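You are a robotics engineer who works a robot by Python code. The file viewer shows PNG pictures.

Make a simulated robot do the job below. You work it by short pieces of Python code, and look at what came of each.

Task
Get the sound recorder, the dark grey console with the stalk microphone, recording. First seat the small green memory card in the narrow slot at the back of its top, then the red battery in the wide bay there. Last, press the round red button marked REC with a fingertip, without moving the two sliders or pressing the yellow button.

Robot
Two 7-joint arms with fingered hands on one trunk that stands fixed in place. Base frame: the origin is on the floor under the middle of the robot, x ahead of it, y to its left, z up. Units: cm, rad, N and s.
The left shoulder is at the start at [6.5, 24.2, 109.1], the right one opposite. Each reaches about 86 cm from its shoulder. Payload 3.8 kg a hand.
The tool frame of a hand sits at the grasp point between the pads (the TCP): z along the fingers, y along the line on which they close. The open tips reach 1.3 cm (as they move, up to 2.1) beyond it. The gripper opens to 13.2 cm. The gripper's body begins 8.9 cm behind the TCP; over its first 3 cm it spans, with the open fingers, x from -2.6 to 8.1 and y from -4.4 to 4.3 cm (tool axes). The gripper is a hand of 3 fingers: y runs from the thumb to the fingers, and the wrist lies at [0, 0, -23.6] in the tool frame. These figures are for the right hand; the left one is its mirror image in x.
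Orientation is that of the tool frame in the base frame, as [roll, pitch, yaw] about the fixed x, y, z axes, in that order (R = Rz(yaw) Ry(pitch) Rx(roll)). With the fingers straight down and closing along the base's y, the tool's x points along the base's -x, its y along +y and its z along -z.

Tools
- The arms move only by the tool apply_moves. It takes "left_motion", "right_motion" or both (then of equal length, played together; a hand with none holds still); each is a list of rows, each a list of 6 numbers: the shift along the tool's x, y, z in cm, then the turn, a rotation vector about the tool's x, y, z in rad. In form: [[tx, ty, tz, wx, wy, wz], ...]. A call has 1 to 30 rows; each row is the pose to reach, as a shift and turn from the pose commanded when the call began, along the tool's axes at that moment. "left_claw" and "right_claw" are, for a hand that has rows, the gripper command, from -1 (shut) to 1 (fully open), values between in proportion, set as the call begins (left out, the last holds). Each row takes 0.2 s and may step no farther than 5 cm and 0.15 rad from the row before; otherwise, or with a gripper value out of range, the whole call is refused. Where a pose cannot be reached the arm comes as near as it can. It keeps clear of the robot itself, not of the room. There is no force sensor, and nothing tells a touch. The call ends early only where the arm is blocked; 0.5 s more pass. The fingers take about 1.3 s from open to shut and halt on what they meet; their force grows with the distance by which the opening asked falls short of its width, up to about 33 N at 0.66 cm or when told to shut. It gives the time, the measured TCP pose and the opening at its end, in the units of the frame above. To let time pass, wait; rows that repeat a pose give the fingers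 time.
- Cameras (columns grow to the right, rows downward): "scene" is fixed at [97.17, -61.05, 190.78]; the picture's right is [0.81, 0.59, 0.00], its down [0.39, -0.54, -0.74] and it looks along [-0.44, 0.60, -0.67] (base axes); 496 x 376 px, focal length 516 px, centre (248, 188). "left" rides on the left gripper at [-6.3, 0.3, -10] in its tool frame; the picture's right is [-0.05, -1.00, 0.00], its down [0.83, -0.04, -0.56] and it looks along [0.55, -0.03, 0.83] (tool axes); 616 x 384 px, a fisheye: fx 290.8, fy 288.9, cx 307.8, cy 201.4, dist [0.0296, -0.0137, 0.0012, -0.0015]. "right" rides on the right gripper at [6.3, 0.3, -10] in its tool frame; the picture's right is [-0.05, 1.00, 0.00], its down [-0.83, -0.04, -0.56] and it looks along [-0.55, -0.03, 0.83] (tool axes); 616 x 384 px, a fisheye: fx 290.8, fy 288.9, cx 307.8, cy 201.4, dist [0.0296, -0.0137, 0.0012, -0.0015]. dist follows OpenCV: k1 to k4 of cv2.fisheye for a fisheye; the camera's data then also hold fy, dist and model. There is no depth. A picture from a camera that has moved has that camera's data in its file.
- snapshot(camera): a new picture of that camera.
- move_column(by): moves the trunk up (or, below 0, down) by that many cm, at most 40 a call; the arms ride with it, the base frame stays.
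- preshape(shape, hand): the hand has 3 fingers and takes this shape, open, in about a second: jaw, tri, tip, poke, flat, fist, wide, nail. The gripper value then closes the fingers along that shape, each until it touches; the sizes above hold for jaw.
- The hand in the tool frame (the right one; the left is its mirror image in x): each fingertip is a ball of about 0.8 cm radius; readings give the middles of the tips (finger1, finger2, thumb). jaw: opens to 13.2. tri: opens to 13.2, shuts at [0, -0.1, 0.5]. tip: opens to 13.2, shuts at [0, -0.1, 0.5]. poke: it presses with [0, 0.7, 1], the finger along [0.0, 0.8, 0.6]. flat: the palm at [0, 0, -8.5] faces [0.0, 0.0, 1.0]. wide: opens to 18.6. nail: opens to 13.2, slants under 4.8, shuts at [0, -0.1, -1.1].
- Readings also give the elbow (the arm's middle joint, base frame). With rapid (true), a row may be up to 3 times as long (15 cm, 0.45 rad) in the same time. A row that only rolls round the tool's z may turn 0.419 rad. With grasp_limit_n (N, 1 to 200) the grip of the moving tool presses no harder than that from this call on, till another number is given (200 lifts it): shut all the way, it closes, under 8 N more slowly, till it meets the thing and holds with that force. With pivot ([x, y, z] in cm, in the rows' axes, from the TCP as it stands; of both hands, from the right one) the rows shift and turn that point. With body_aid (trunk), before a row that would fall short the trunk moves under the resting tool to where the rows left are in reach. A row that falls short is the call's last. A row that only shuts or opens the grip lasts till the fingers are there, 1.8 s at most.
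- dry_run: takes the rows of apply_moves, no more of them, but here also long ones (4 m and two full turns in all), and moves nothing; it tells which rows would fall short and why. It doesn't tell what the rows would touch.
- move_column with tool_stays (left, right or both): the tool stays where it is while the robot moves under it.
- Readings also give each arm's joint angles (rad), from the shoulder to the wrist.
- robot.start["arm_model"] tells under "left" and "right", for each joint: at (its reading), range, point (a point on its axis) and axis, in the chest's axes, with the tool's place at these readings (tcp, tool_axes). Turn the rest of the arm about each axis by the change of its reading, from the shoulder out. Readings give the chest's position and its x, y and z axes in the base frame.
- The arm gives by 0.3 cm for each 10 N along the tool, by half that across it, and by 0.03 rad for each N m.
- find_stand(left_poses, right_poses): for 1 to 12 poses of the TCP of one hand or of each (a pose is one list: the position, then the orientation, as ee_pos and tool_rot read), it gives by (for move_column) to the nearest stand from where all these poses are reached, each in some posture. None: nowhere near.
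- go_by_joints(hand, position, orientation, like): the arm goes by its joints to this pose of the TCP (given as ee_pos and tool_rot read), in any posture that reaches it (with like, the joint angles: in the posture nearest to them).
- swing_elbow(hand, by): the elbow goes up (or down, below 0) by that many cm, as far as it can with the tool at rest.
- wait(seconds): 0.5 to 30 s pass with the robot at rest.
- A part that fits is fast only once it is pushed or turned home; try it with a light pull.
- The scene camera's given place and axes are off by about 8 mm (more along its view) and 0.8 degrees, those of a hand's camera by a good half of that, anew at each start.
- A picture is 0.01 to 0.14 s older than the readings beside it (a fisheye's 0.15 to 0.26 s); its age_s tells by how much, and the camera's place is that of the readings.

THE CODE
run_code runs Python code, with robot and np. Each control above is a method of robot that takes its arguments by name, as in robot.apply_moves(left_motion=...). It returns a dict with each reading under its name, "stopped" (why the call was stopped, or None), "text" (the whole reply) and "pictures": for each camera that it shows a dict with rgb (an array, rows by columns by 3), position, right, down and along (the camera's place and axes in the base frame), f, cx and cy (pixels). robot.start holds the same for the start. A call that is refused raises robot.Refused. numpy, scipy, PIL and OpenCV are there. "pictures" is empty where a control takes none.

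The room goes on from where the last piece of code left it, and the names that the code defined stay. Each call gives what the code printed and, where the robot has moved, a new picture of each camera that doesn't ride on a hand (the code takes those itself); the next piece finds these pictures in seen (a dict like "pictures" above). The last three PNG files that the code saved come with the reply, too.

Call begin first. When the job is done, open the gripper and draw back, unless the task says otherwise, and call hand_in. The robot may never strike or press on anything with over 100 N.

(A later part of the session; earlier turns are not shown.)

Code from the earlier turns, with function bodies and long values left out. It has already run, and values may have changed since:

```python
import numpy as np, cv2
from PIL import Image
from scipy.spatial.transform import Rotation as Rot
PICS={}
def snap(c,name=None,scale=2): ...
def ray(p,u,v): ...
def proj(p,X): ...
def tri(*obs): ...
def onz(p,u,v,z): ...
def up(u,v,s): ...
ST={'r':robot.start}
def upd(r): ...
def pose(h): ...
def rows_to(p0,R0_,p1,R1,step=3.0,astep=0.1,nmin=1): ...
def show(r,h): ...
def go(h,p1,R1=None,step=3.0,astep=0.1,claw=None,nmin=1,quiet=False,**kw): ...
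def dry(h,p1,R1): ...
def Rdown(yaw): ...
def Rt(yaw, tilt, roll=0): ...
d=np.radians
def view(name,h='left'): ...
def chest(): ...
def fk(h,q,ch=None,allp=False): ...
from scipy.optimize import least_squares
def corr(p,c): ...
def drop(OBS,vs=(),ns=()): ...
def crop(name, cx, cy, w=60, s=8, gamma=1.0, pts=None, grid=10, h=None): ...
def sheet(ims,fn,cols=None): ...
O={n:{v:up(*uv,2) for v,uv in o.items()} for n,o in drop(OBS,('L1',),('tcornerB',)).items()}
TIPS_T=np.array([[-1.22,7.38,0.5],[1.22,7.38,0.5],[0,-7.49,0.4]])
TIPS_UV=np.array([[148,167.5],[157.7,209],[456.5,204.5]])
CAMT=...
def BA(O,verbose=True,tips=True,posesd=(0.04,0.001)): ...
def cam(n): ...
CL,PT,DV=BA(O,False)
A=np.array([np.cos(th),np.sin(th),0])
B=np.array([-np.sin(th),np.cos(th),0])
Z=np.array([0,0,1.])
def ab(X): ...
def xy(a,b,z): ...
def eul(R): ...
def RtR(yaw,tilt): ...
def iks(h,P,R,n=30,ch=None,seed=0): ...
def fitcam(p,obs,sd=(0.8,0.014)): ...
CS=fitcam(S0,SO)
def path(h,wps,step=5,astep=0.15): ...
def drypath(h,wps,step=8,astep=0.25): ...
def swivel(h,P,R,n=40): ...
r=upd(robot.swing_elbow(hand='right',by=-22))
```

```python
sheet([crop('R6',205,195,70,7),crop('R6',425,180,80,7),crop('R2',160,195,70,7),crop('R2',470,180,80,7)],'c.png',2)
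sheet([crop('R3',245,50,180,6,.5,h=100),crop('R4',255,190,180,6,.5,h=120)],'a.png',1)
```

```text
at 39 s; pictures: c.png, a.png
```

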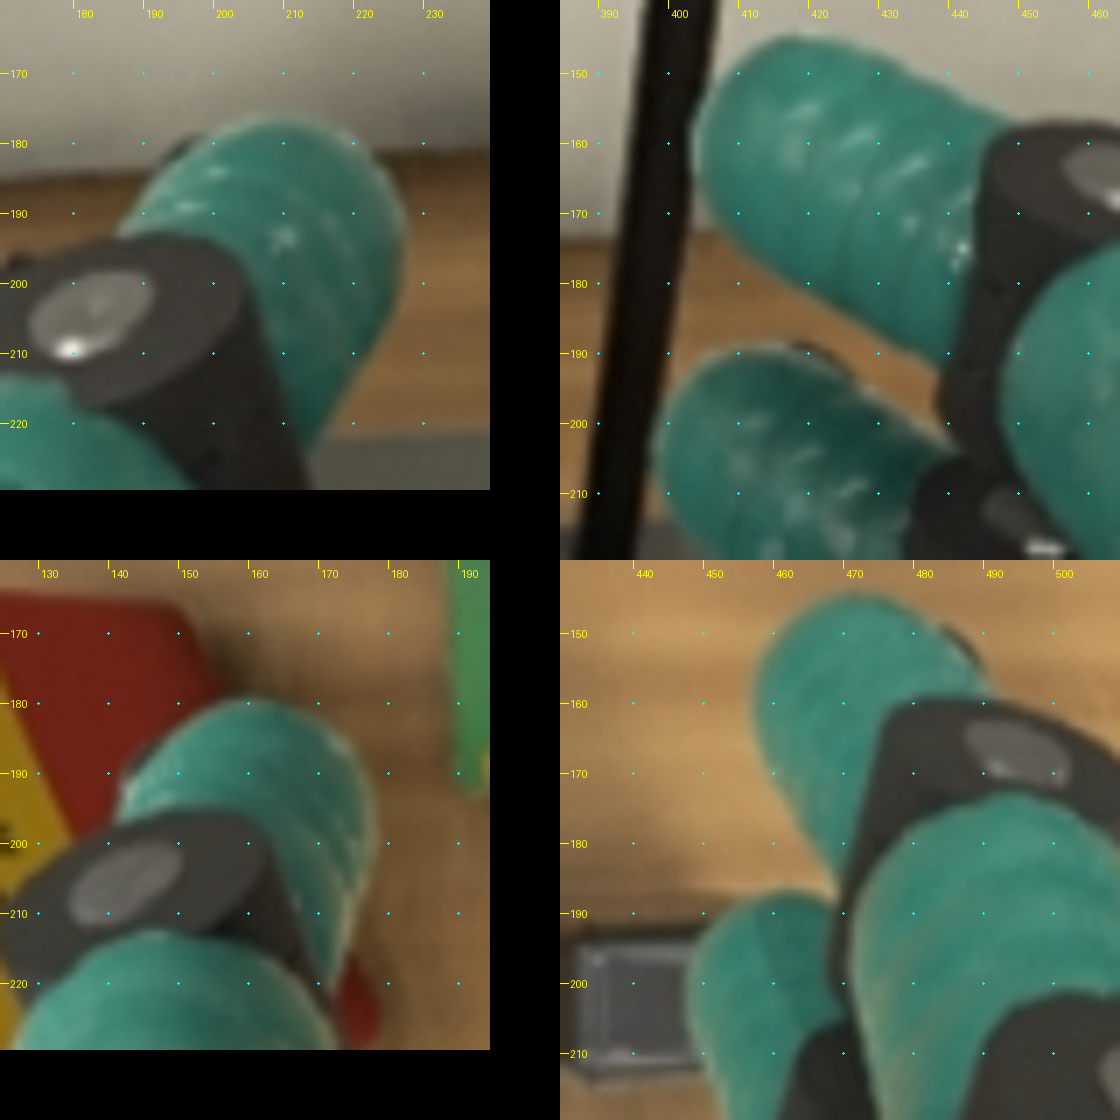

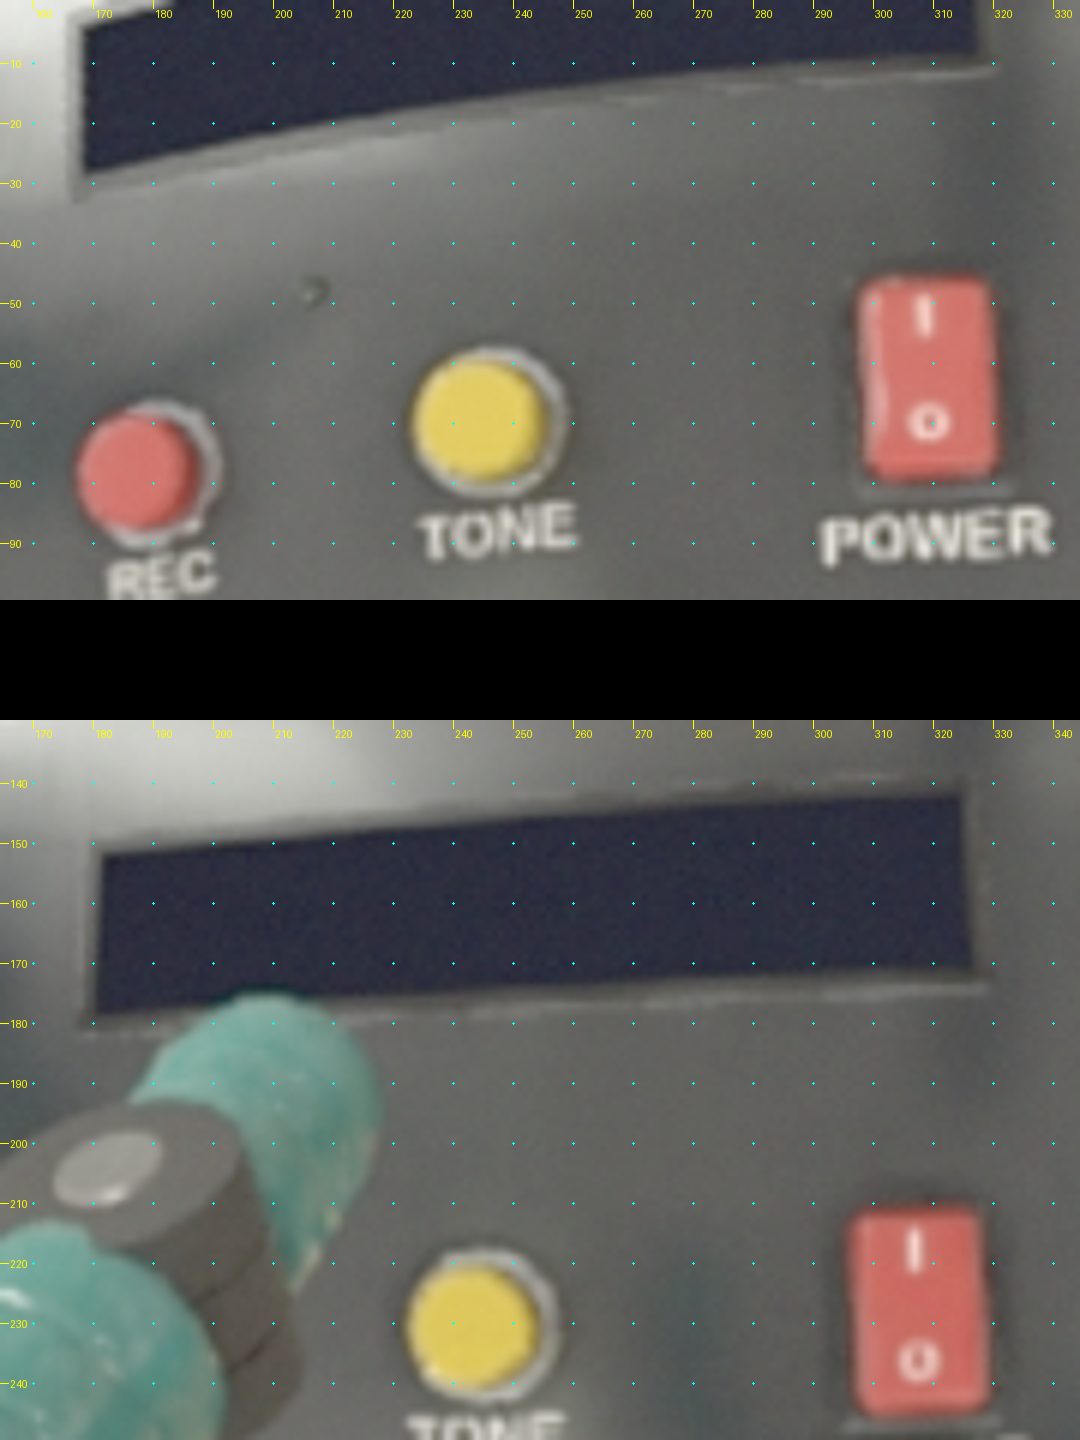

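```python
def add(n,**kw): O.setdefault(n,{}).update(kw)
add('labTL',R2=(191.3,139),R3=(253.4,190.4),R4=(257.9,351.3))
add('labTR',R2=(221.5,136.1),R3=(292.5,188),R4=(298,351.6))
add('labBR',R2=(221.6,147.4),R3=(293,202.1),R4=(298.4,364.8))
add('labBL',R2=(191.5,150.3),R3=(254.3,203.6),R4=(258.3,364.6))
add('REC',R2=up(273,108,2),R3=(177,78))
add('yellow',R2=up(353,89,2),R3=(234,69.5),R4=(243,230.7))
add('led',R2=up(317,60,2),R3=(207,48))
add('dispBL',R2=up(263,35,2),R3=(168.3,28.6),R4=(180.3,178.7))
add('dispTL',R3=(168.3,4),R4=(181.3,151.7))
add('dispBR',R3=(317.7,8.3),R4=(326.7,171),R5=up(695,642,2))
add('dispTR',R4=(324.7,141.5),R5=up(690,568,2))
add('micbase',R4=(327.8,53.5),R5=(342.6,178),R6=(390.5,221))
add('goldL',R2=(193.7,186.5),R3=(257.5,246.3));add('goldR',R2=(223,184.3),R3=(295.2,245.3))
add('pwO',R3=(309.3,69.7),R4=(317.6,236.2),R2=up(463,80,2),L5=up(648,152,2),L6=up(439,131,2))
add('pwI',R3=(308.5,52),R4=(317,217.7),R2=up(463,53,2),L5=up(632,127,2),L6=up(426,108,2))
add('s_fl',R4=(242.6,68),R5=(247,192),R6=(275,244));add('s_fr',R4=(295.6,64.5),R5=(307.6,189.5),R6=(356,240.5))
add('s_bl',R4=(245.6,52.5),R5=(251,174.5),R6=(277.3,218));add('s_br',R4=(295.6,48.5),R5=(307.8,171.8),R6=(352.3,214.8))
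add('s_FLb',R4=(241,86.3),R5=(244.6,213.5),R6=(269.5,270));add('s_FRb',R4=(303.4,81.8),R5=(316.3,210.6),R6=(364,266.3))
add('bat1',R2=up(130,398,2));add('bat2',R2=up(139,423,2));add('bat3',R2=up(150,449,2));add('bat4',R2=up(161,474,2))
CAMTR=dict(CAMT);CAMTR['position']=np.array([6.3,0.3,-10.])
for k in ['right','down','along']: CAMTR[k]=CAMT[k]*np.array([-1,1,1])*(-1 if k=='right' else 1)
print({k:CAMTR[k] for k in ['right','down','along']})
P_,R_=pose('right');p=PICS['R6'];print((p['position']-P_)@R_,[np.round(p[k]@R_,3).tolist() for k in ['right','down','along']])
TR_T=np.array([[1.22,4.68,.5],[-1.22,4.66,.5],[0,-4.87,.38],[1.22,7.42,.5],[-1.22,7.4,.5],[0,-7.49,.42]])
TR_UV=np.array([[420.5,161.5],[413.5,204.3],[209,194.2],[472.5,160.5],[462.3,202],[161,197]])
from scipy.sparse import lil_matrix
def BA2(O,posesd=(0.04,0.001),verbose=True):
    names=list(O); views=sorted({v for n in O for v in O[n]})
    X0=np.array([tri(*[(PICS[v],*uv) for v,uv in O[n].items()])[0] for n in names])
    idx={v:[i for i,n in enumerate(names) if v in O[n]] for v in views}
    uvs={v:np.array([O[names[i]][v] for i in idx[v]]) for v in views}
    nv=len(views)
    def res(x):
        c={'L':x[:6],'R':x[6:12]};dv=x[12:12+6*nv].reshape(-1,6);X=x[12+6*nv:].reshape(-1,3);out=[]
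        for v,e in zip(views,dv):
            out.append(((proj(corr(PICS[v],c[v[0]]+e),X[idx[v]])-uvs[v])/0.5).ravel())
        t=np.r_[((proj(corr(CAMT,c['L']),TIPS_T)-TIPS_UV)/1.0).ravel(),((proj(corr(CAMTR,c['R']),TR_T)-TR_UV)/1.3).ravel()]
        return np.r_[np.concatenate(out),t,(dv[:,:3]/posesd[0]).ravel(),(dv[:,3:]/posesd[1]).ravel(),x[:3]/0.5,x[3:6]/0.008,x[6:9]/0.5,x[9:12]/0.008]
    s=least_squares(res,np.r_[np.zeros(12+6*nv),X0.ravel()],loss='soft_l1',f_scale=2,max_nfev=25,x_scale='jac')
    c={'L':s.x[:6],'R':s.x[6:12]};X=s.x[12+6*nv:].reshape(-1,3);dv=dict(zip(views,s.x[12:12+6*nv].reshape(-1,6)))
    n=sum(2*len(i) for i in idx.values())
    for k in c: print(k,'corr',c[k][:3],np.degrees(c[k][3:]))
    print('rms px',np.sqrt(np.mean(s.fun[:n]**2))*.5,'tips',s.fun[n:n+18])
    if verbose:
        for v in views: print(v,dv[v][:3],np.degrees(dv[v][3:]))
        for n,Xi in zip(names,X): print(n,ab(Xi),[round(float(np.linalg.norm(proj(corr(PICS[v],c[v[0]]+dv[v]),Xi)[0]-uv)),1) for v,uv in O[n].items()])
    return c,dict(zip(names,X)),dv
CC,PT,DV=BA2(O)
def cam(n): return corr(PICS[n],(CS if n[0]=='S' else CC[n[0]])+DV.get(n,np.zeros(6)))
```

```text
{'right': array([-0.05,  1.  , -0.  ]), 'down': array([-0.83, -0.04, -0.55]), 'along': array([-0.55, -0.03,  0.83])}
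[  6.54   0.41 -10.1 ] [[-0.052, 0.999, -0.002], [-0.831, -0.045, -0.554], [-0.554, -0.027, 0.832]]
L corr [ 0.18 -0.26 -0.81] [ 0.19 -0.02 -0.35]
R corr [-0.39  0.05 -0.57] [0.13 0.27 0.21]
rms px 0.34319084651104104 tips [-1.   -1.11 -0.11  0.08 -0.55 -0.01  0.33 -1.17 -0.33  1.12 -0.26  0.54
  1.15 -0.76  0.31  0.81 -0.96  0.22]
L0 [0.02 0.06 0.  ] [-0.07  0.04  0.02]
L2 [-0.01 -0.02  0.02] [ 0.   -0.02  0.05]
L3 [ 0.03 -0.05  0.01] [ 0.05  0.03 -0.04]
L4 [0.01 0.02 0.01] [-0.01  0.02  0.02]
L5 [0.02 0.02 0.02] [-0.02  0.02 -0.09]
L6 [-0.03 -0.   -0.06] [ 0.03 -0.06  0.02]
R2 [ 0.01 -0.   -0.01] [-0.01  0.    0.01]
R3 [-0.05  0.01  0.07] [-0.02 -0.03 -0.01]
R4 [ 0.05 -0.05 -0.01] [0.06 0.04 0.  ]
R5 [-0.01 -0.    0.  ] [ 0.01 -0.01 -0.  ]
R6 [-0.    0.02 -0.  ] [-0.02 -0.    0.  ]
REC [53.81 -7.04 92.69] [0.2, 0.1, 0.2, 0.4, 0.3, 0.4]
yellow [ 53.81 -12.53  92.68] [0.2, 0.4, 0.9, 0.0, 0.5, 0.2, 0.0]
led [56.38 -9.88 92.73] [0.3, 0.2, 0.3, 0.7, 0.4, 0.0, 0.5]
cm [69.85  0.93 95.03] [0.1, 0.1]
cl [69.84  2.99 95.  ] [0.3, 0.3]
cr [69.84 -1.23 94.76] [0.0, 0.0]
label [ 42.38 -15.07  89.54] [0.9, 0.6, 0.4, 0.6]
tcornerF [25.56 19.34 88.62] [0.2, 0.2]
dispBL [58.87 -6.14 93.6 ] [0.2, 0.2, 0.5, 0.2, 0.0, 0.5, 0.2]
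dispTL [61.52 -6.13 94.24] [1.1, 0.5, 0.2, 0.4, 0.1, 0.2]
dispBR [ 58.87 -20.09  93.56] [1.2, 0.5, 0.7, 0.2, 0.5, 0.1, 0.8]
dispTR [ 61.45 -20.02  94.38] [0.3, 1.1, 0.6, 0.7, 0.5, 0.8]
trackR [60.91 -1.14 93.9 ] [2.1, 0.3, 0.9, 0.1]
trackL [60.86  4.32 93.89] [0.5, 0.3, 0.4, 0.6, 0.4]
micbase [ 72.74 -21.07  95.37] [0.2, 0.2, 0.6, 0.1, 0.4, 0.1]
bat2 [ 36.29  -6.38 102.04] [0.3, 0.1, 0.1]
bat3 [ 35.18  -6.89 101.98] [0.2, 0.0, 0.0, 0.2]
bat4 [ 34.11  -7.43 102.02] [0.0, 0.0, 0.2, 0.2]
white [52.47 -1.03 93.24] [0.6, 0.5, 0.5, 0.9]
tcornerB [90.98 19.57 88.21] [0.2, 0.1]
labTL [ 43.06 -13.21  89.49] [0.2, 0.2, 0.1, 0.3, 0.5, 0.5, 0.2]
labTR [ 43.06 -16.91  89.54] [0.1, 0.1, 0.2, 0.1, 0.2, 0.2, 0.3]
labBR [ 41.78 -16.91  89.6 ] [0.2, 0.2, 0.4, 0.0, 0.1, 0.5, 0.2]
labBL [ 41.77 -13.22  89.52] [0.2, 0.2, 0.1, 0.2, 0.3, 0.3, 0.1]
cTL [ 44.45 -12.71  89.25] [0.7, 0.6, 0.3, 0.3]
cTR [ 44.5  -17.33  89.43] [0.4, 0.6, 0.3, 0.1]
cBR [ 37.   -17.4   89.31] [0.5, 0.1, 0.2, 0.1]
cBL [ 36.96 -12.73  89.32] [0.7, 0.8, 0.2, 0.4]
sBL [ 71.5  -12.22  97.29] [0.4, 0.5, 0.7]
sBR [ 71.34 -18.43  97.29] [0.2, 0.1, 0.1]
sFR [ 68.45 -17.98  97.74] [0.3, 0.9, 0.7]
sFL [ 68.52 -12.19  97.35] [1.1, 1.0]
sFLb [ 68.45 -11.99  95.26] [0.2, 0.5, 0.5]
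sBLb [ 71.31 -11.96  95.31] [0.2, 1.0, 0.8]
bBL [73.09  6.08 98.66] [0.6, 0.3, 1.0, 0.3]
bBR [73.14 -4.37 98.42] [0.4, 0.0, 0.5, 0.3]
bFL [66.6   6.08 98.53] [0.8, 1.2, 0.8, 2.0]
bFR [66.52 -4.28 98.47] [0.4, 1.0, 1.1]
bFLb [66.7   6.21 95.12] [0.3, 1.0, 0.8]
bFRb [66.7  -4.33 95.22] [0.1, 0.1]
bat1 [ 37.38  -5.87 102.04] [0.2, 0.2, 0.1]
yl1 [39.73 -7.63 95.24] [0.1, 0.1]
yl2 [ 34.1  -10.35  95.25] [0.0, 0.0]
yl3 [ 34.04 -10.3   99.41] [0.3, 0.2]
yl4 [39.68 -7.58 99.29] [0.7, 0.7]
goldL [ 37.64 -13.26  89.45] [0.1, 0.1]
goldR [ 37.67 -16.91  89.7 ] [0.1, 0.1]
pwO [ 53.02 -19.04  92.94] [0.2, 0.3, 0.5, 0.5, 0.3]
pwI [ 54.62 -19.06  93.12] [0.3, 0.3, 0.4, 0.4, 0.4]
s_fl [ 68.26 -12.65  97.96] [0.2, 0.2, 0.0]
s_fr [ 68.77 -17.64  97.43] [0.4, 0.4, 0.1]
s_bl [ 71.47 -12.48  97.32] [0.1, 0.1, 0.1]
s_br [ 71.12 -17.69  97.56] [0.1, 0.3, 0.3]
s_FLb [ 68.41 -11.91  95.31] [0.4, 0.2, 0.1]
s_FRb [ 68.47 -18.28  95.21] [0.2, 0.2, 0.2]
at 39 s; pictures: none, as the robot has not moved
```

```python
def rect(n,a0,a1,b0,b1,z,res=20,c=None):
    aa=np.arange(a1,a0,-1/res);bb=np.arange(b1,b0,-1/res)
    Aa,Bb=np.meshgrid(aa,bb,indexing='ij')
    X=Aa.reshape(-1,1)*A+Bb.reshape(-1,1)*B+z*Z
    uv=proj(c or cam(n),X).reshape(len(aa),len(bb),2).astype(np.float32)
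    return cv2.remap(PICS[n]['rgb'],uv[...,0],uv[...,1],cv2.INTER_CUBIC)
def hp(im):
    g=im.astype(np.float32).mean(2); return cv2.GaussianBlur(g,(0,0),1.5)-cv2.GaussianBlur(g,(0,0),8)
for pr,reg in [(('R2','R3'),(30,47,-28,-19)),(('R3','L5'),(30,47,-27,-19)),(('R2','L6'),(30,47,-30,-19)),(('L5','L6'),(30,47,-27,-19)),(('L4','R3'),(30,47,-27,-19))]:
    zs=np.arange(87,89.6,0.1);sc=[np.corrcoef(hp(rect(pr[0],*reg,z,10)).ravel(),hp(rect(pr[1],*reg,z,10)).ravel())[0,1] for z in zs]
    print(pr,zs[np.argmax(sc)],max(sc))
sheet([Image.fromarray(rect(n,35,46,-19,-11,89.5,50)) for n in ['R2','R3','L5','L6']],'a.png')
go('right',xy(60,-18,105),RtR(d(45),d(80)))
go('right',xy(52,-19,105),RtR(d(45),d(50)))
go('right',xy(44,-18,104),RtR(d(45),d(15)))
```

```text
('R2', 'R3') 88.29999999999993 0.670311931791113
('R3', 'L5') 87.0 0.6554501962613672
('R2', 'L6') 87.99999999999994 0.9549270573364944
('L5', 'L6') 87.99999999999994 0.6833748941346532
('L4', 'R3') 88.09999999999994 0.5867937610597043
t 39.6 right pos [55.2, 29.44, 105.05] rot [-3.138, -1.403, 0.783] w 7.76 stopped None J [1.588, 0.094, -0.869, 1.578, 0.075, -0.979, 2.449] elbow [36.4, -14.53, 97.32]
t 41.2 right pos [50.26, 23.45, 105.01] rot [-3.141, -0.872, 0.788] w 7.76 stopped None J [1.794, 0.166, -0.749, 1.667, 0.681, -1.545, 2.316] elbow [38.49, -14.92, 104.68]
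t 43.2 right pos [43.82, 18.33, 104.02] rot [3.14, -0.258, 0.783] w 7.76 stopped None J [2.077, 0.183, -0.824, 1.389, 1.316, -1.861, 2.356] elbow [38.4, -12.61, 113.6]
at 43 s; pictures: scene, a.png
```

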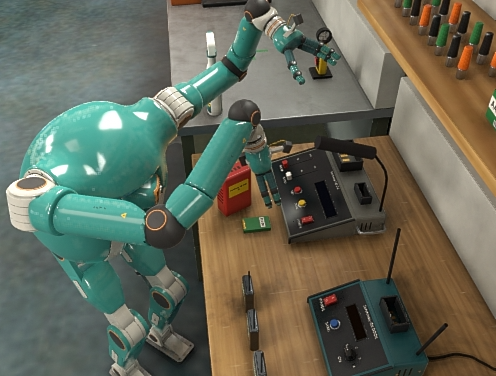

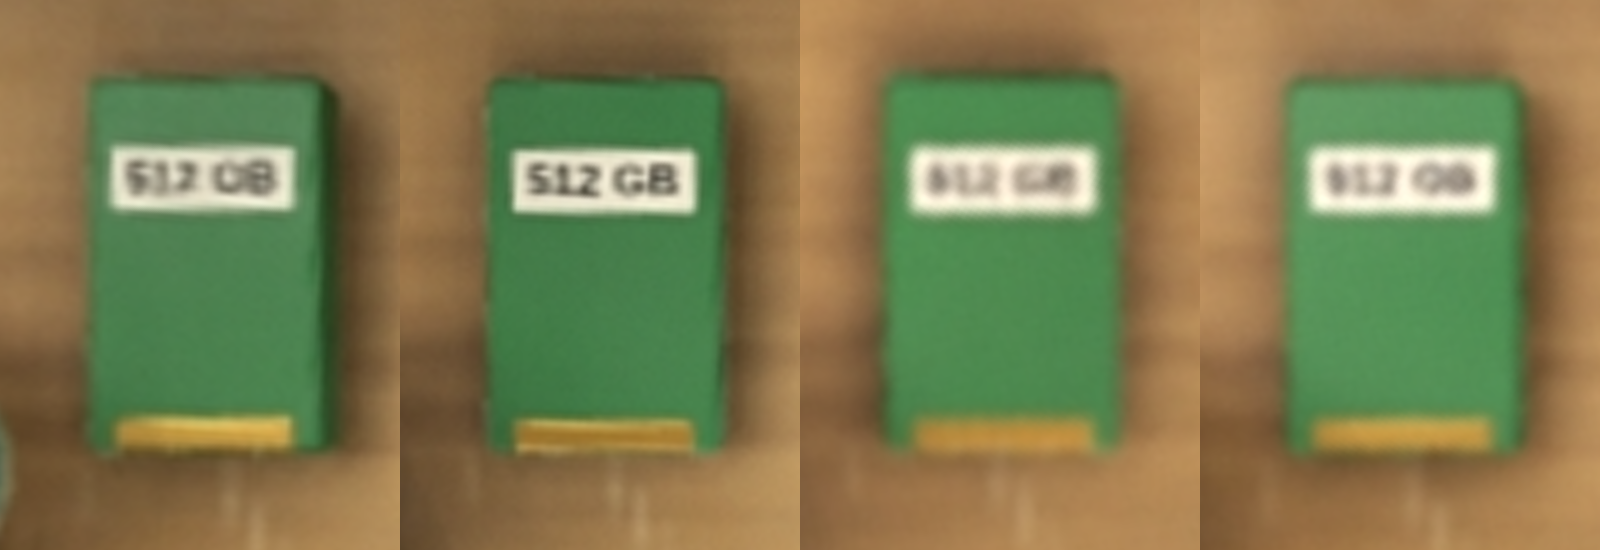

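```python
Rp=RtR(d(45),d(-3))
go('right',xy(43.5,-16.5,103),Rp,claw=0.1)
go('right',xy(43.2,-16,97),Rp,step=1.5); view('R7','right')
print(ab(pose('right')[0]),ST['r']['right_fingertips'])
P_,R_=pose('right')
c=cam('R7')
def ontoolx(c,u,v,x):
    o,dd=ray(c,u,v); o=(o-P_)@R_; dd=dd@R_; return o+dd*(x-o[0])/dd[0]
for uv in [(262,520),(205,545),(368,408),(1033,433),(1082,450)]:
    print(uv,ontoolx(c,*up(*uv,2),1.15 if uv[0]<600 else 2.3))
```

```text
t 44.5 right pos [42.19, 19.21, 103.07] rot [-3.14, 0.051, 0.784] w 7.22 stopped None J [2.297, 0.082, -1.079, 0.953, 1.693, -1.861, 2.196] elbow [35.4, -7.85, 119.23]
t 45.9 right pos [42.02, 19.32, 97.02] rot [3.14, 0.048, 0.783] w 7.25 stopped None J [2.217, 0.098, -1.183, 1.063, 1.695, -1.744, 2.246] elbow [36.29, -9.14, 116.29]
[ 43.37 -16.05  97.02] [[1.28, 4.42, 0.51], [-1.22, 4.38, 0.61], [0.03, -4.53, 0.39]]
(262, 520) [ 1.15 -5.7  -5.25]
(205, 545) [ 1.15 -6.52 -5.84]
(368, 408) [ 1.15 -4.91 -2.32]
(1033, 433) [ 2.3   5.19 -5.44]
(1082, 450) [ 2.3   5.8  -5.89]
at 46 s; pictures: scene, R7.png
```

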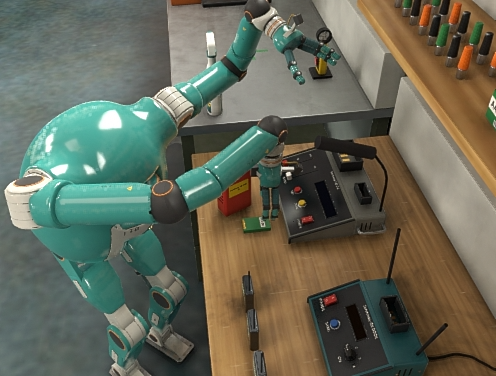

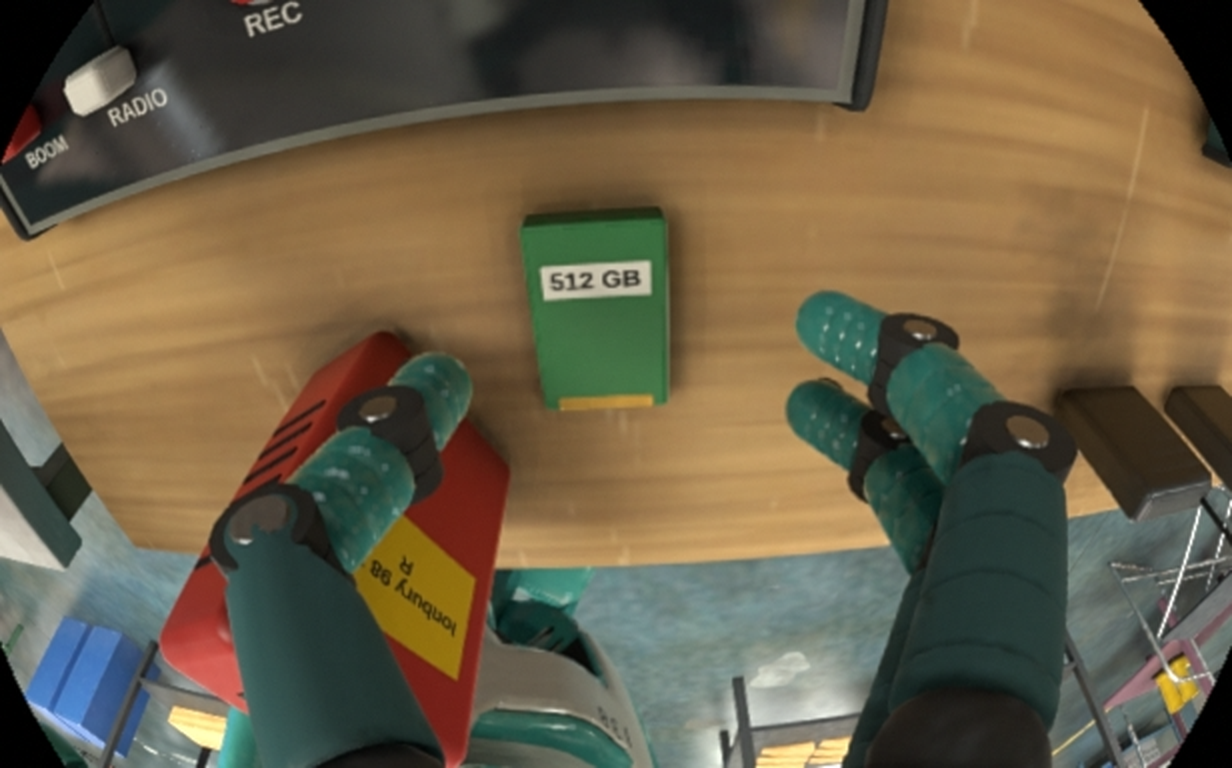

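```python
def rel(h,dp,n=None,step=0.8,rv=(0,0,0),claw=None,hold=0,**kw):
    # dp, rv in base frame
    P,R=pose(h); dp=np.array(dp,float); t=R.T@dp; w=R.T@np.array(rv,float)
    n=n or max(1,int(np.ceil(np.linalg.norm(dp)/step)),int(np.ceil(np.linalg.norm(w)/0.05)))
    rows=[list(map(float,np.r_[t*i/n,w*i/n])) for i in range(1,n+1)]; rows+=[rows[-1]]*hold
    a={h+'_motion':rows}
    if claw is not None:a[h+'_claw']=claw
    r=upd(robot.apply_moves(**a,**kw)); 
    print('t',r['time'],'abz',ab(r[h+'_ee_pos']),'w',r[h+'_width'],'stopped',r['stopped'])
    if r['stopped']: print(r['text'])
    return r
def err(h,R): return np.degrees(ab(Rot.from_matrix(pose(h)[1]@R.T).as_rotvec()))
go('right',xy(42.6,-15.1,92),Rp,step=1.0); view('R8','right')
print(ab(pose('right')[0]),err('right',Rp))
c=cam('R8')
card=[xy(44.5,-12.76,89.5),xy(44.5,-17.38,89.5),xy(37,-17.38,89.5),xy(37,-12.76,89.5),xy(44.5,-12.76,89.5)]
def poly(c,P,n=8):
    P=np.array(P);Q=np.concatenate([np.linspace(P[i],P[i+1],n) for i in range(len(P)-1)]);return proj(c,Q)
crop('R8',315,195,260,4,pts=[poly(c,card),poly(c,[PT[k] for k in ['labTL','labTR','labBR','labBL','labTL']])],h=200,grid=20).save('a.png')
```

```text
t 48.0 right pos [40.78, 19.51, 92.03] rot [-3.139, 0.053, 0.791] w 7.25 stopped None J [2.129, 0.084, -1.225, 1.141, 1.641, -1.682, 2.295] elbow [36.93, -9.4, 113.21]
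[ 42.63 -15.04  92.03] [0.15 0.04 0.31]
at 48 s; pictures: scene, R8.png, a.png
```

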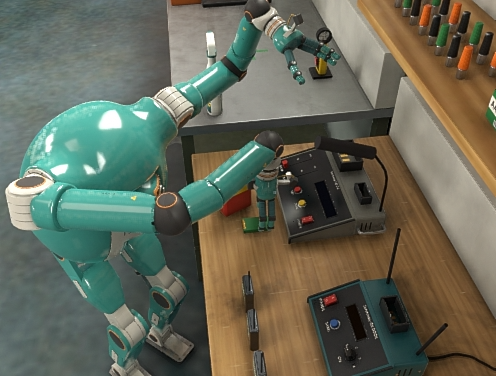

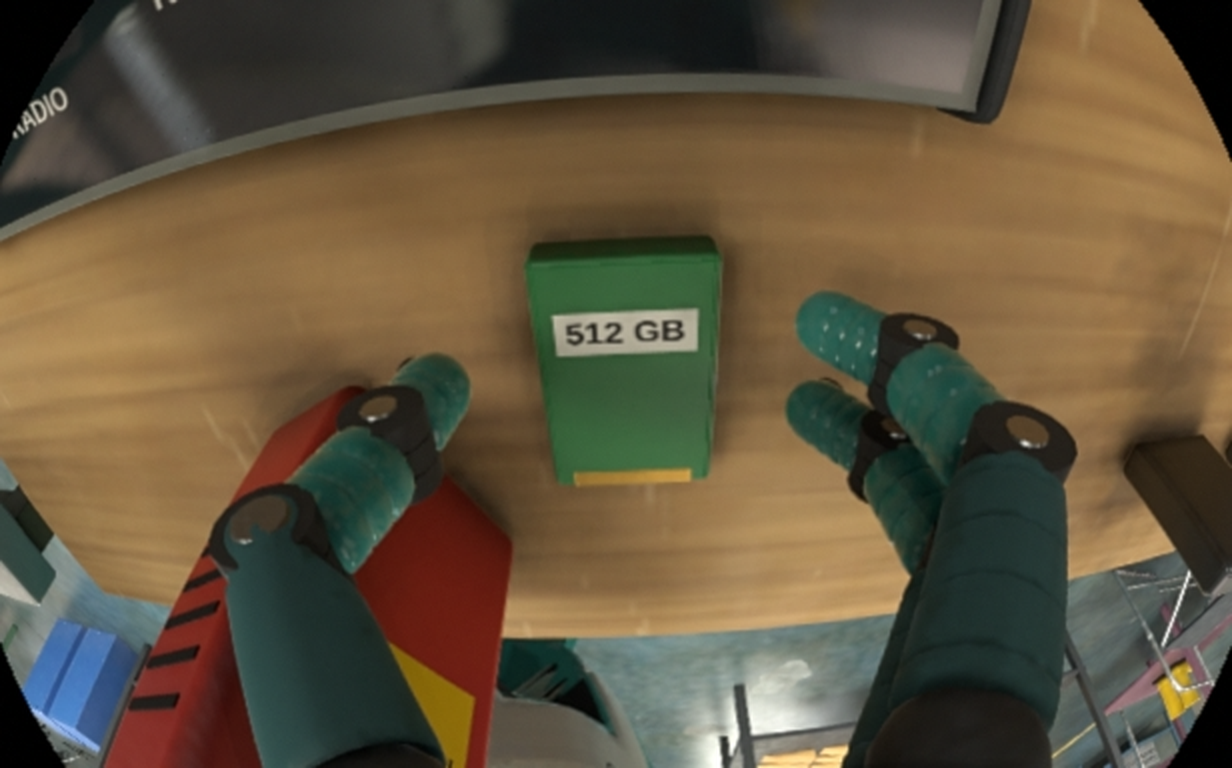

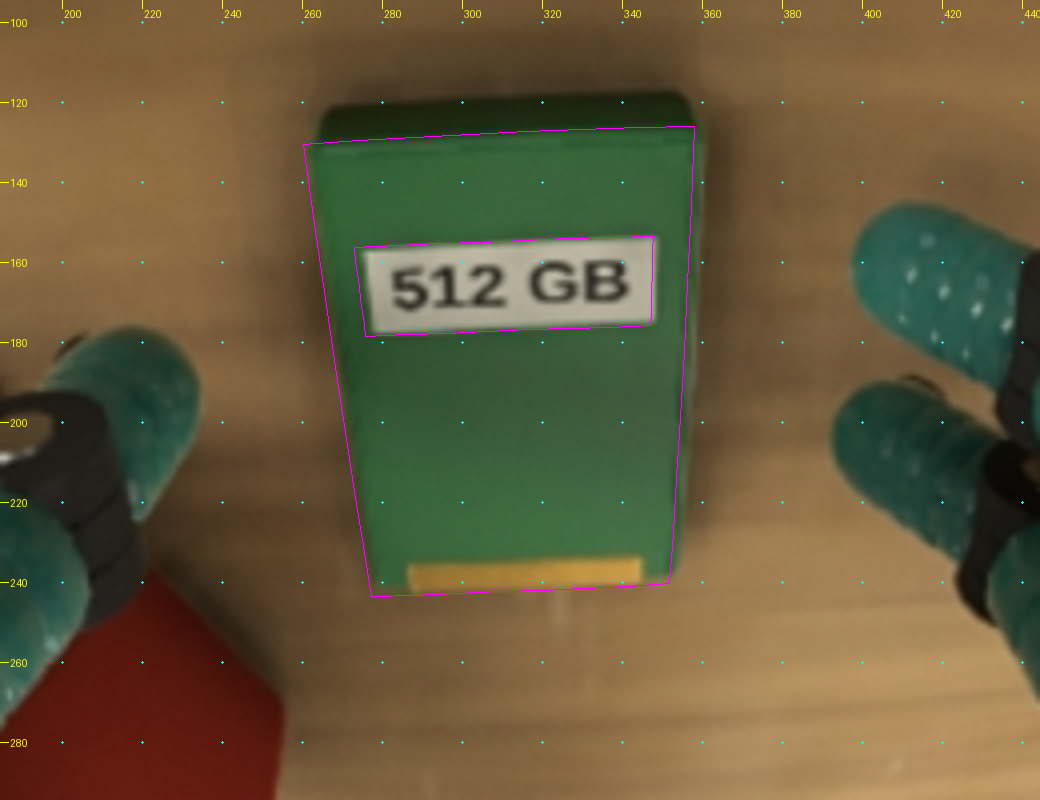

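```python
def ona(c,u,v,a):
    o,dd=ray(c,u,v); return o+dd*(a-o@A)/(dd@A)
def onb(c,u,v,b):
    o,dd=ray(c,u,v); return o+dd*(b-o@B)/(dd@B)
print('card bottom',ab(ona(c,310,118,44.45)))
rel('right',xy(0,-0.03,-0.8),claw=-0.12,hold=4); print(ST['r']['right_fingertips'])
rel('right',xy(0,0,89.55-pose('right')[0][2]),step=0.5); print(ST['r']['right_fingertips'])
view('R9','right')
```

```text
card bottom [ 44.45 -15.13  88.03]
t 49.7 abz [ 42.63 -15.17  91.18] w 5.78 stopped None
[[1.15, 3.64, 0.5], [-1.17, 3.71, 0.41], [-0.07, -3.74, 0.32]]
t 50.9 abz [ 42.45 -15.08  89.64] w 5.8 stopped None
[[1.15, 3.64, 0.5], [-1.17, 3.71, 0.41], [-0.07, -3.74, 0.32]]
at 51 s; pictures: scene, R9.png
```

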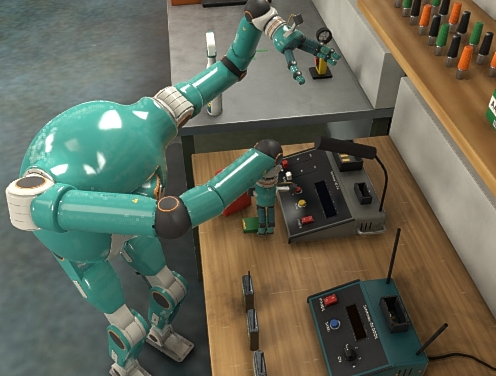

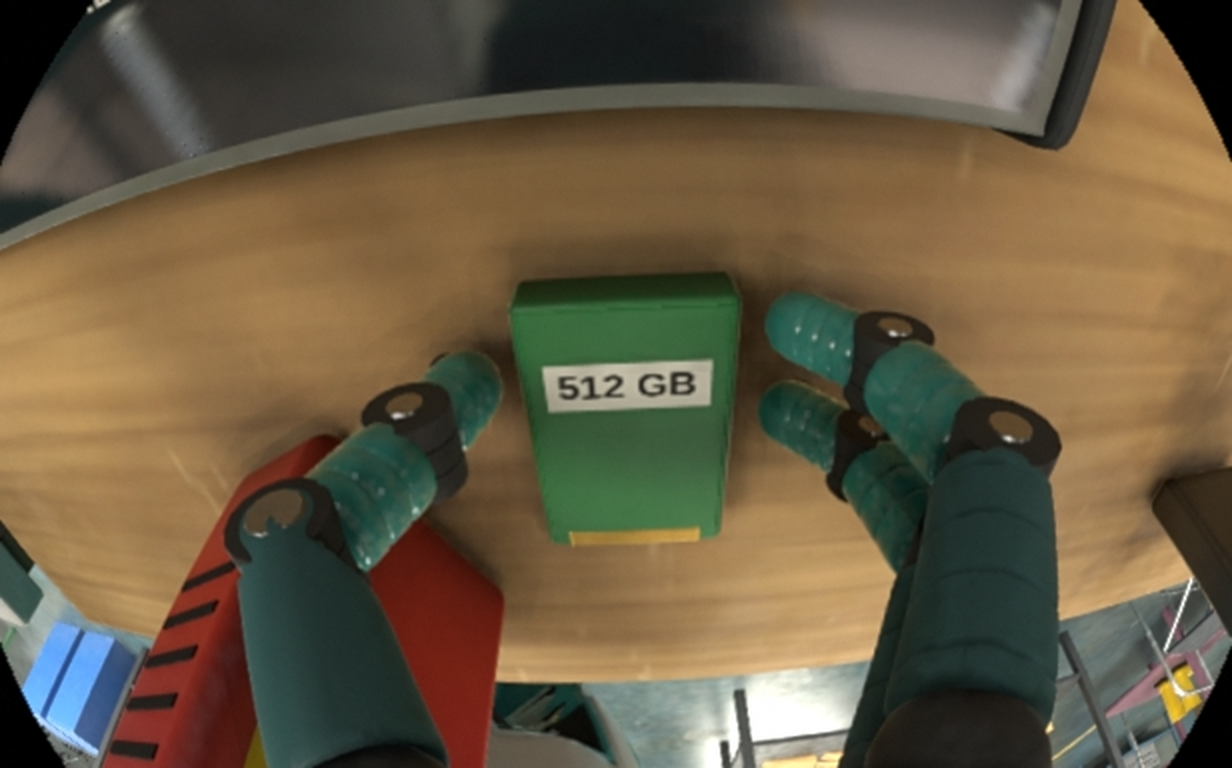

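```python
rel('right',xy(0,0,-0.2))
rel('right',[0,0,0],claw=-1,hold=5,grasp_limit_n=20); print(ST['r']['right_fingertips'])
view('R10','right')
rel('right',xy(0,0,2.4),step=0.6); print(ST['r']['right_fingertips'])
view('R11','right')
```

```text
t 51.8 abz [ 42.52 -15.17  89.52] w 5.8 stopped None
t 53.8 abz [ 42.53 -15.22  89.48] w 4.36 stopped None
[[1.17, 3.06, 0.48], [-1.17, 3.05, 0.51], [0.01, -3.04, 0.4]]
t 55.7 abz [ 42.54 -15.16  91.8 ] w 4.36 stopped None
[[1.16, 3.01, 0.55], [-1.17, 3.05, 0.51], [0.01, -3.04, 0.4]]
at 56 s; pictures: scene, R10.png, R11.png
```

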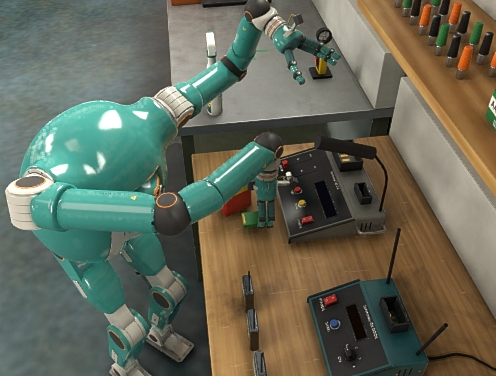

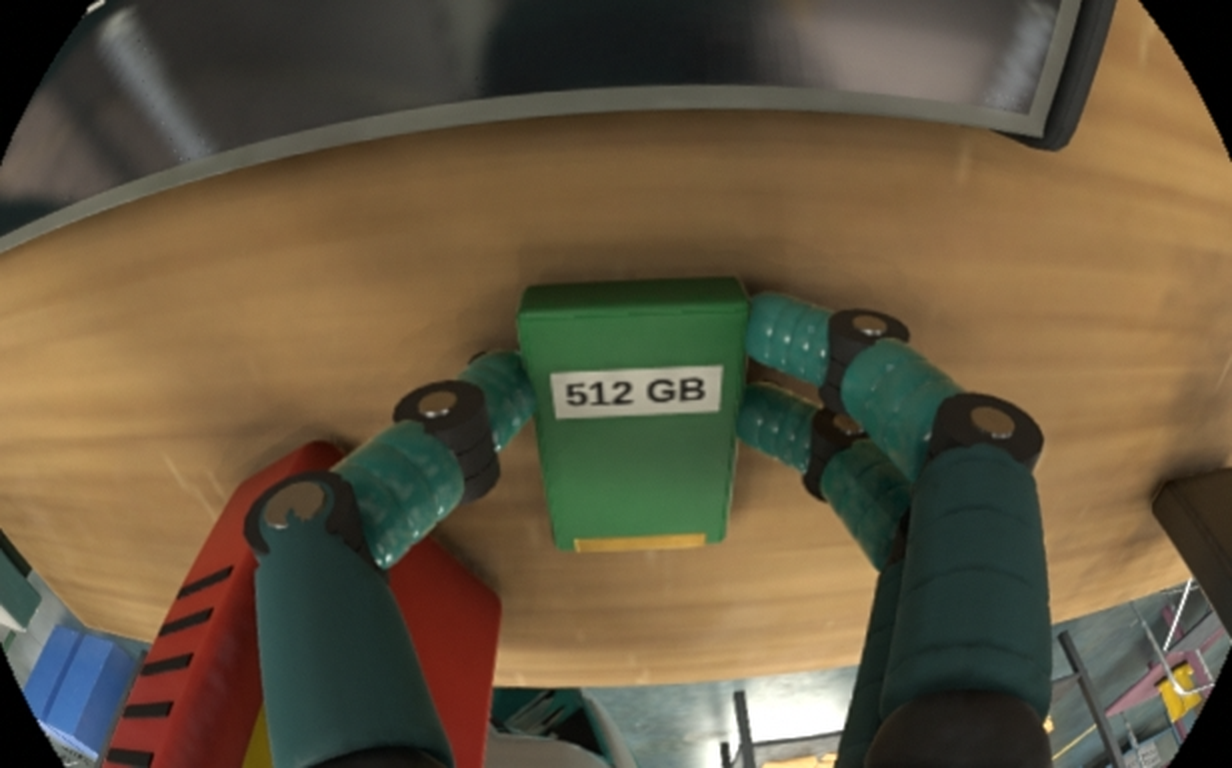

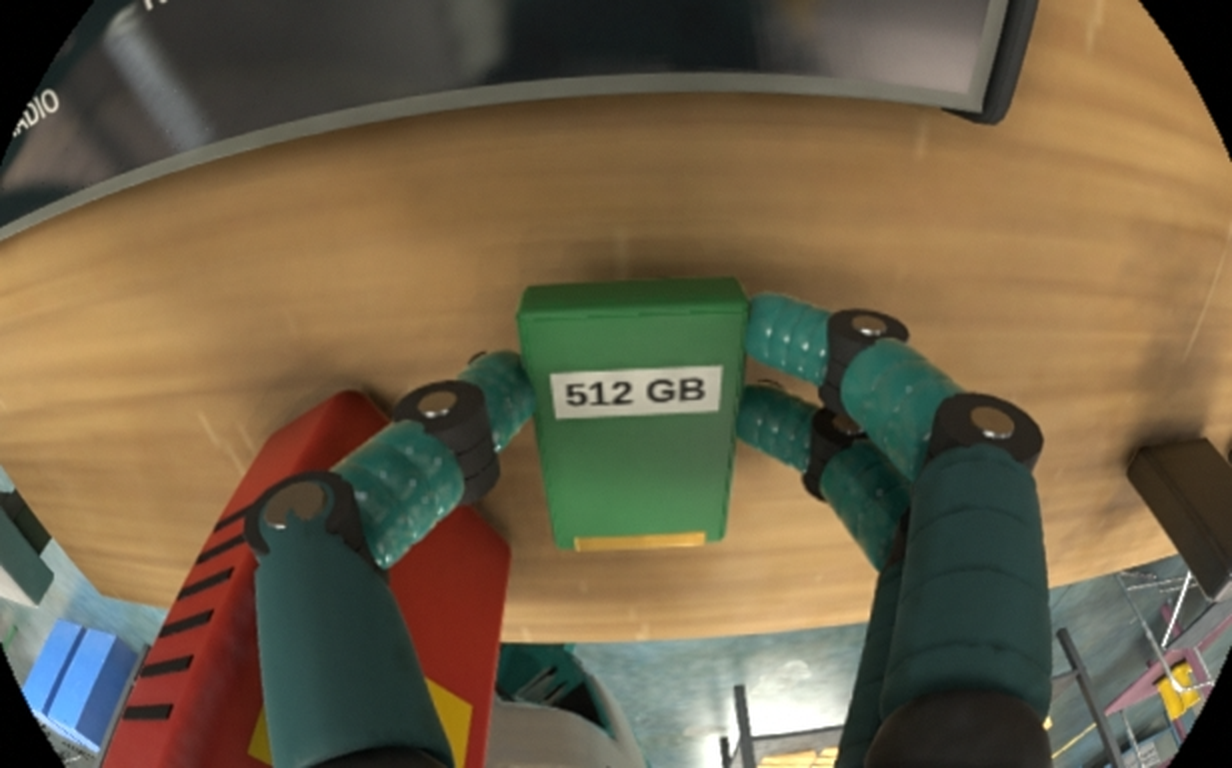

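```python
go('right',xy(43.5,-17,102),RtR(d(45),d(3)),step=1.5)
go('right',xy(52,-19,105),RtR(d(45),d(50)),step=1.5,astep=0.07)
go('right',xy(60,-18,105),RtR(d(45),d(80)),step=1.5,astep=0.07)
view('R12','right')
```

```text
t 58.0 right pos [42.64, 18.65, 102.15] rot [-3.137, -0.053, 0.79] w 4.36 stopped None J [2.271, 0.19, -1.131, 1.162, 1.696, -1.735, 2.276] elbow [36.68, -10.97, 119.26]
t 60.8 right pos [50.42, 23.41, 104.92] rot [3.138, -0.87, 0.787] w 4.37 stopped None J [2.145, 0.419, -1.192, 1.677, 1.004, -1.19, 2.639] elbow [39.64, -18.94, 116.47]
t 62.8 right pos [55.06, 29.63, 104.9] rot [-3.134, -1.396, 0.775] w 4.37 stopped None J [1.803, 0.23, -1.126, 1.58, 0.133, -0.958, 2.793] elbow [38.91, -16.16, 104.27]
at 63 s; pictures: scene, R12.png
```

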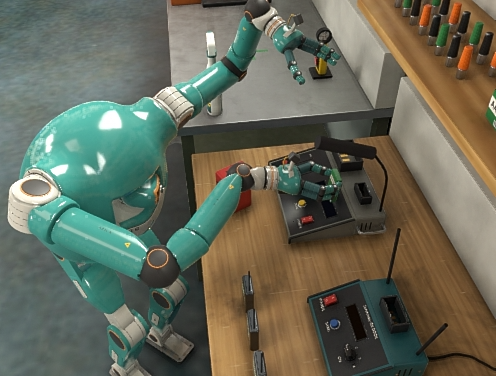

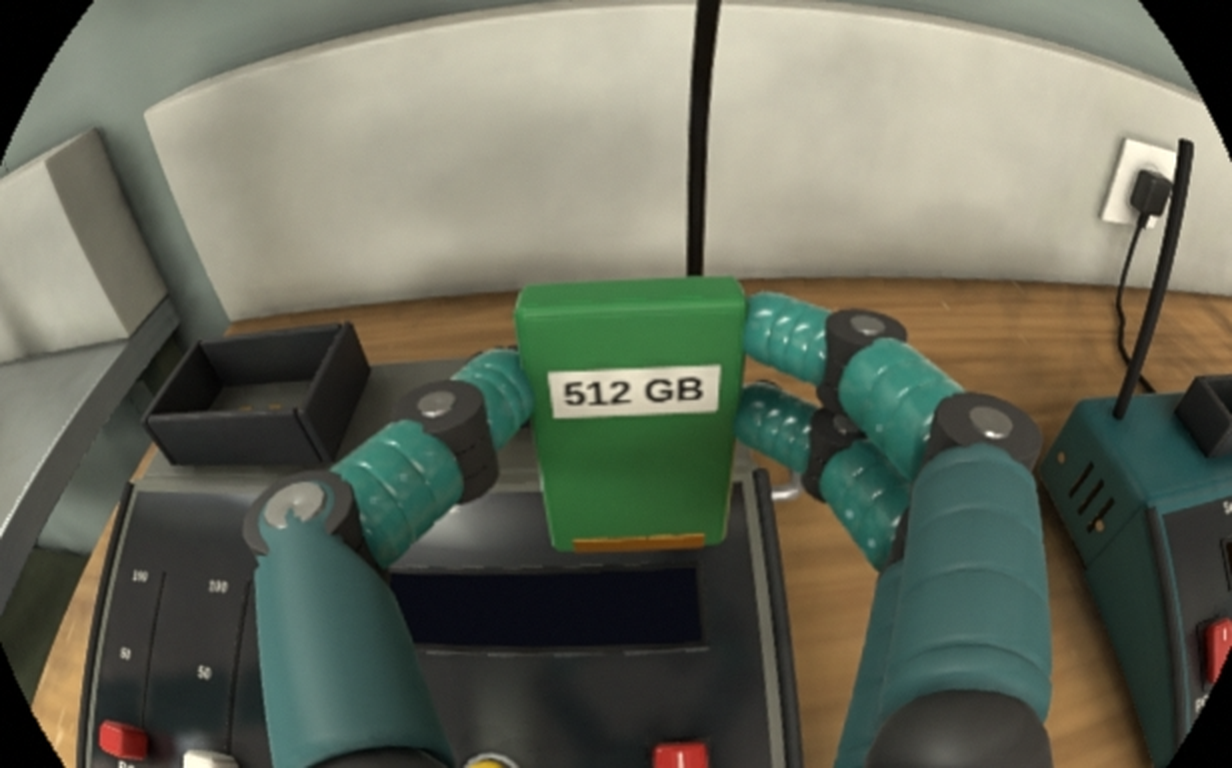

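```python
r=upd(robot.swing_elbow(hand='right',by=-5)); show(r,'right')
go('right',xy(65,-15.2,104.5),RtR(d(45),d(87)),step=1.5,astep=0.07)
view('R13','right')
sheet([crop('R13',316,207,140,7,.8,h=150),crop('R8',313,180,120,7,.8,h=140)],'a.png')
```

```text
t 64.1 right pos [55.01, 29.66, 104.88] rot [-3.136, -1.396, 0.776] w 4.37 stopped None J [1.649, 0.131, -0.941, 1.573, 0.093, -0.981, 2.546] elbow [37.01, -14.93, 99.45]
t 65.4 right pos [56.83, 35.21, 104.47] rot [3.085, -1.52, 0.837] w 4.37 stopped None J [1.62, -0.063, -0.89, 1.278, -0.164, -0.756, 2.588] elbow [34.1, -9.84, 97.89]
at 66 s; pictures: scene, R13.png, a.png
```

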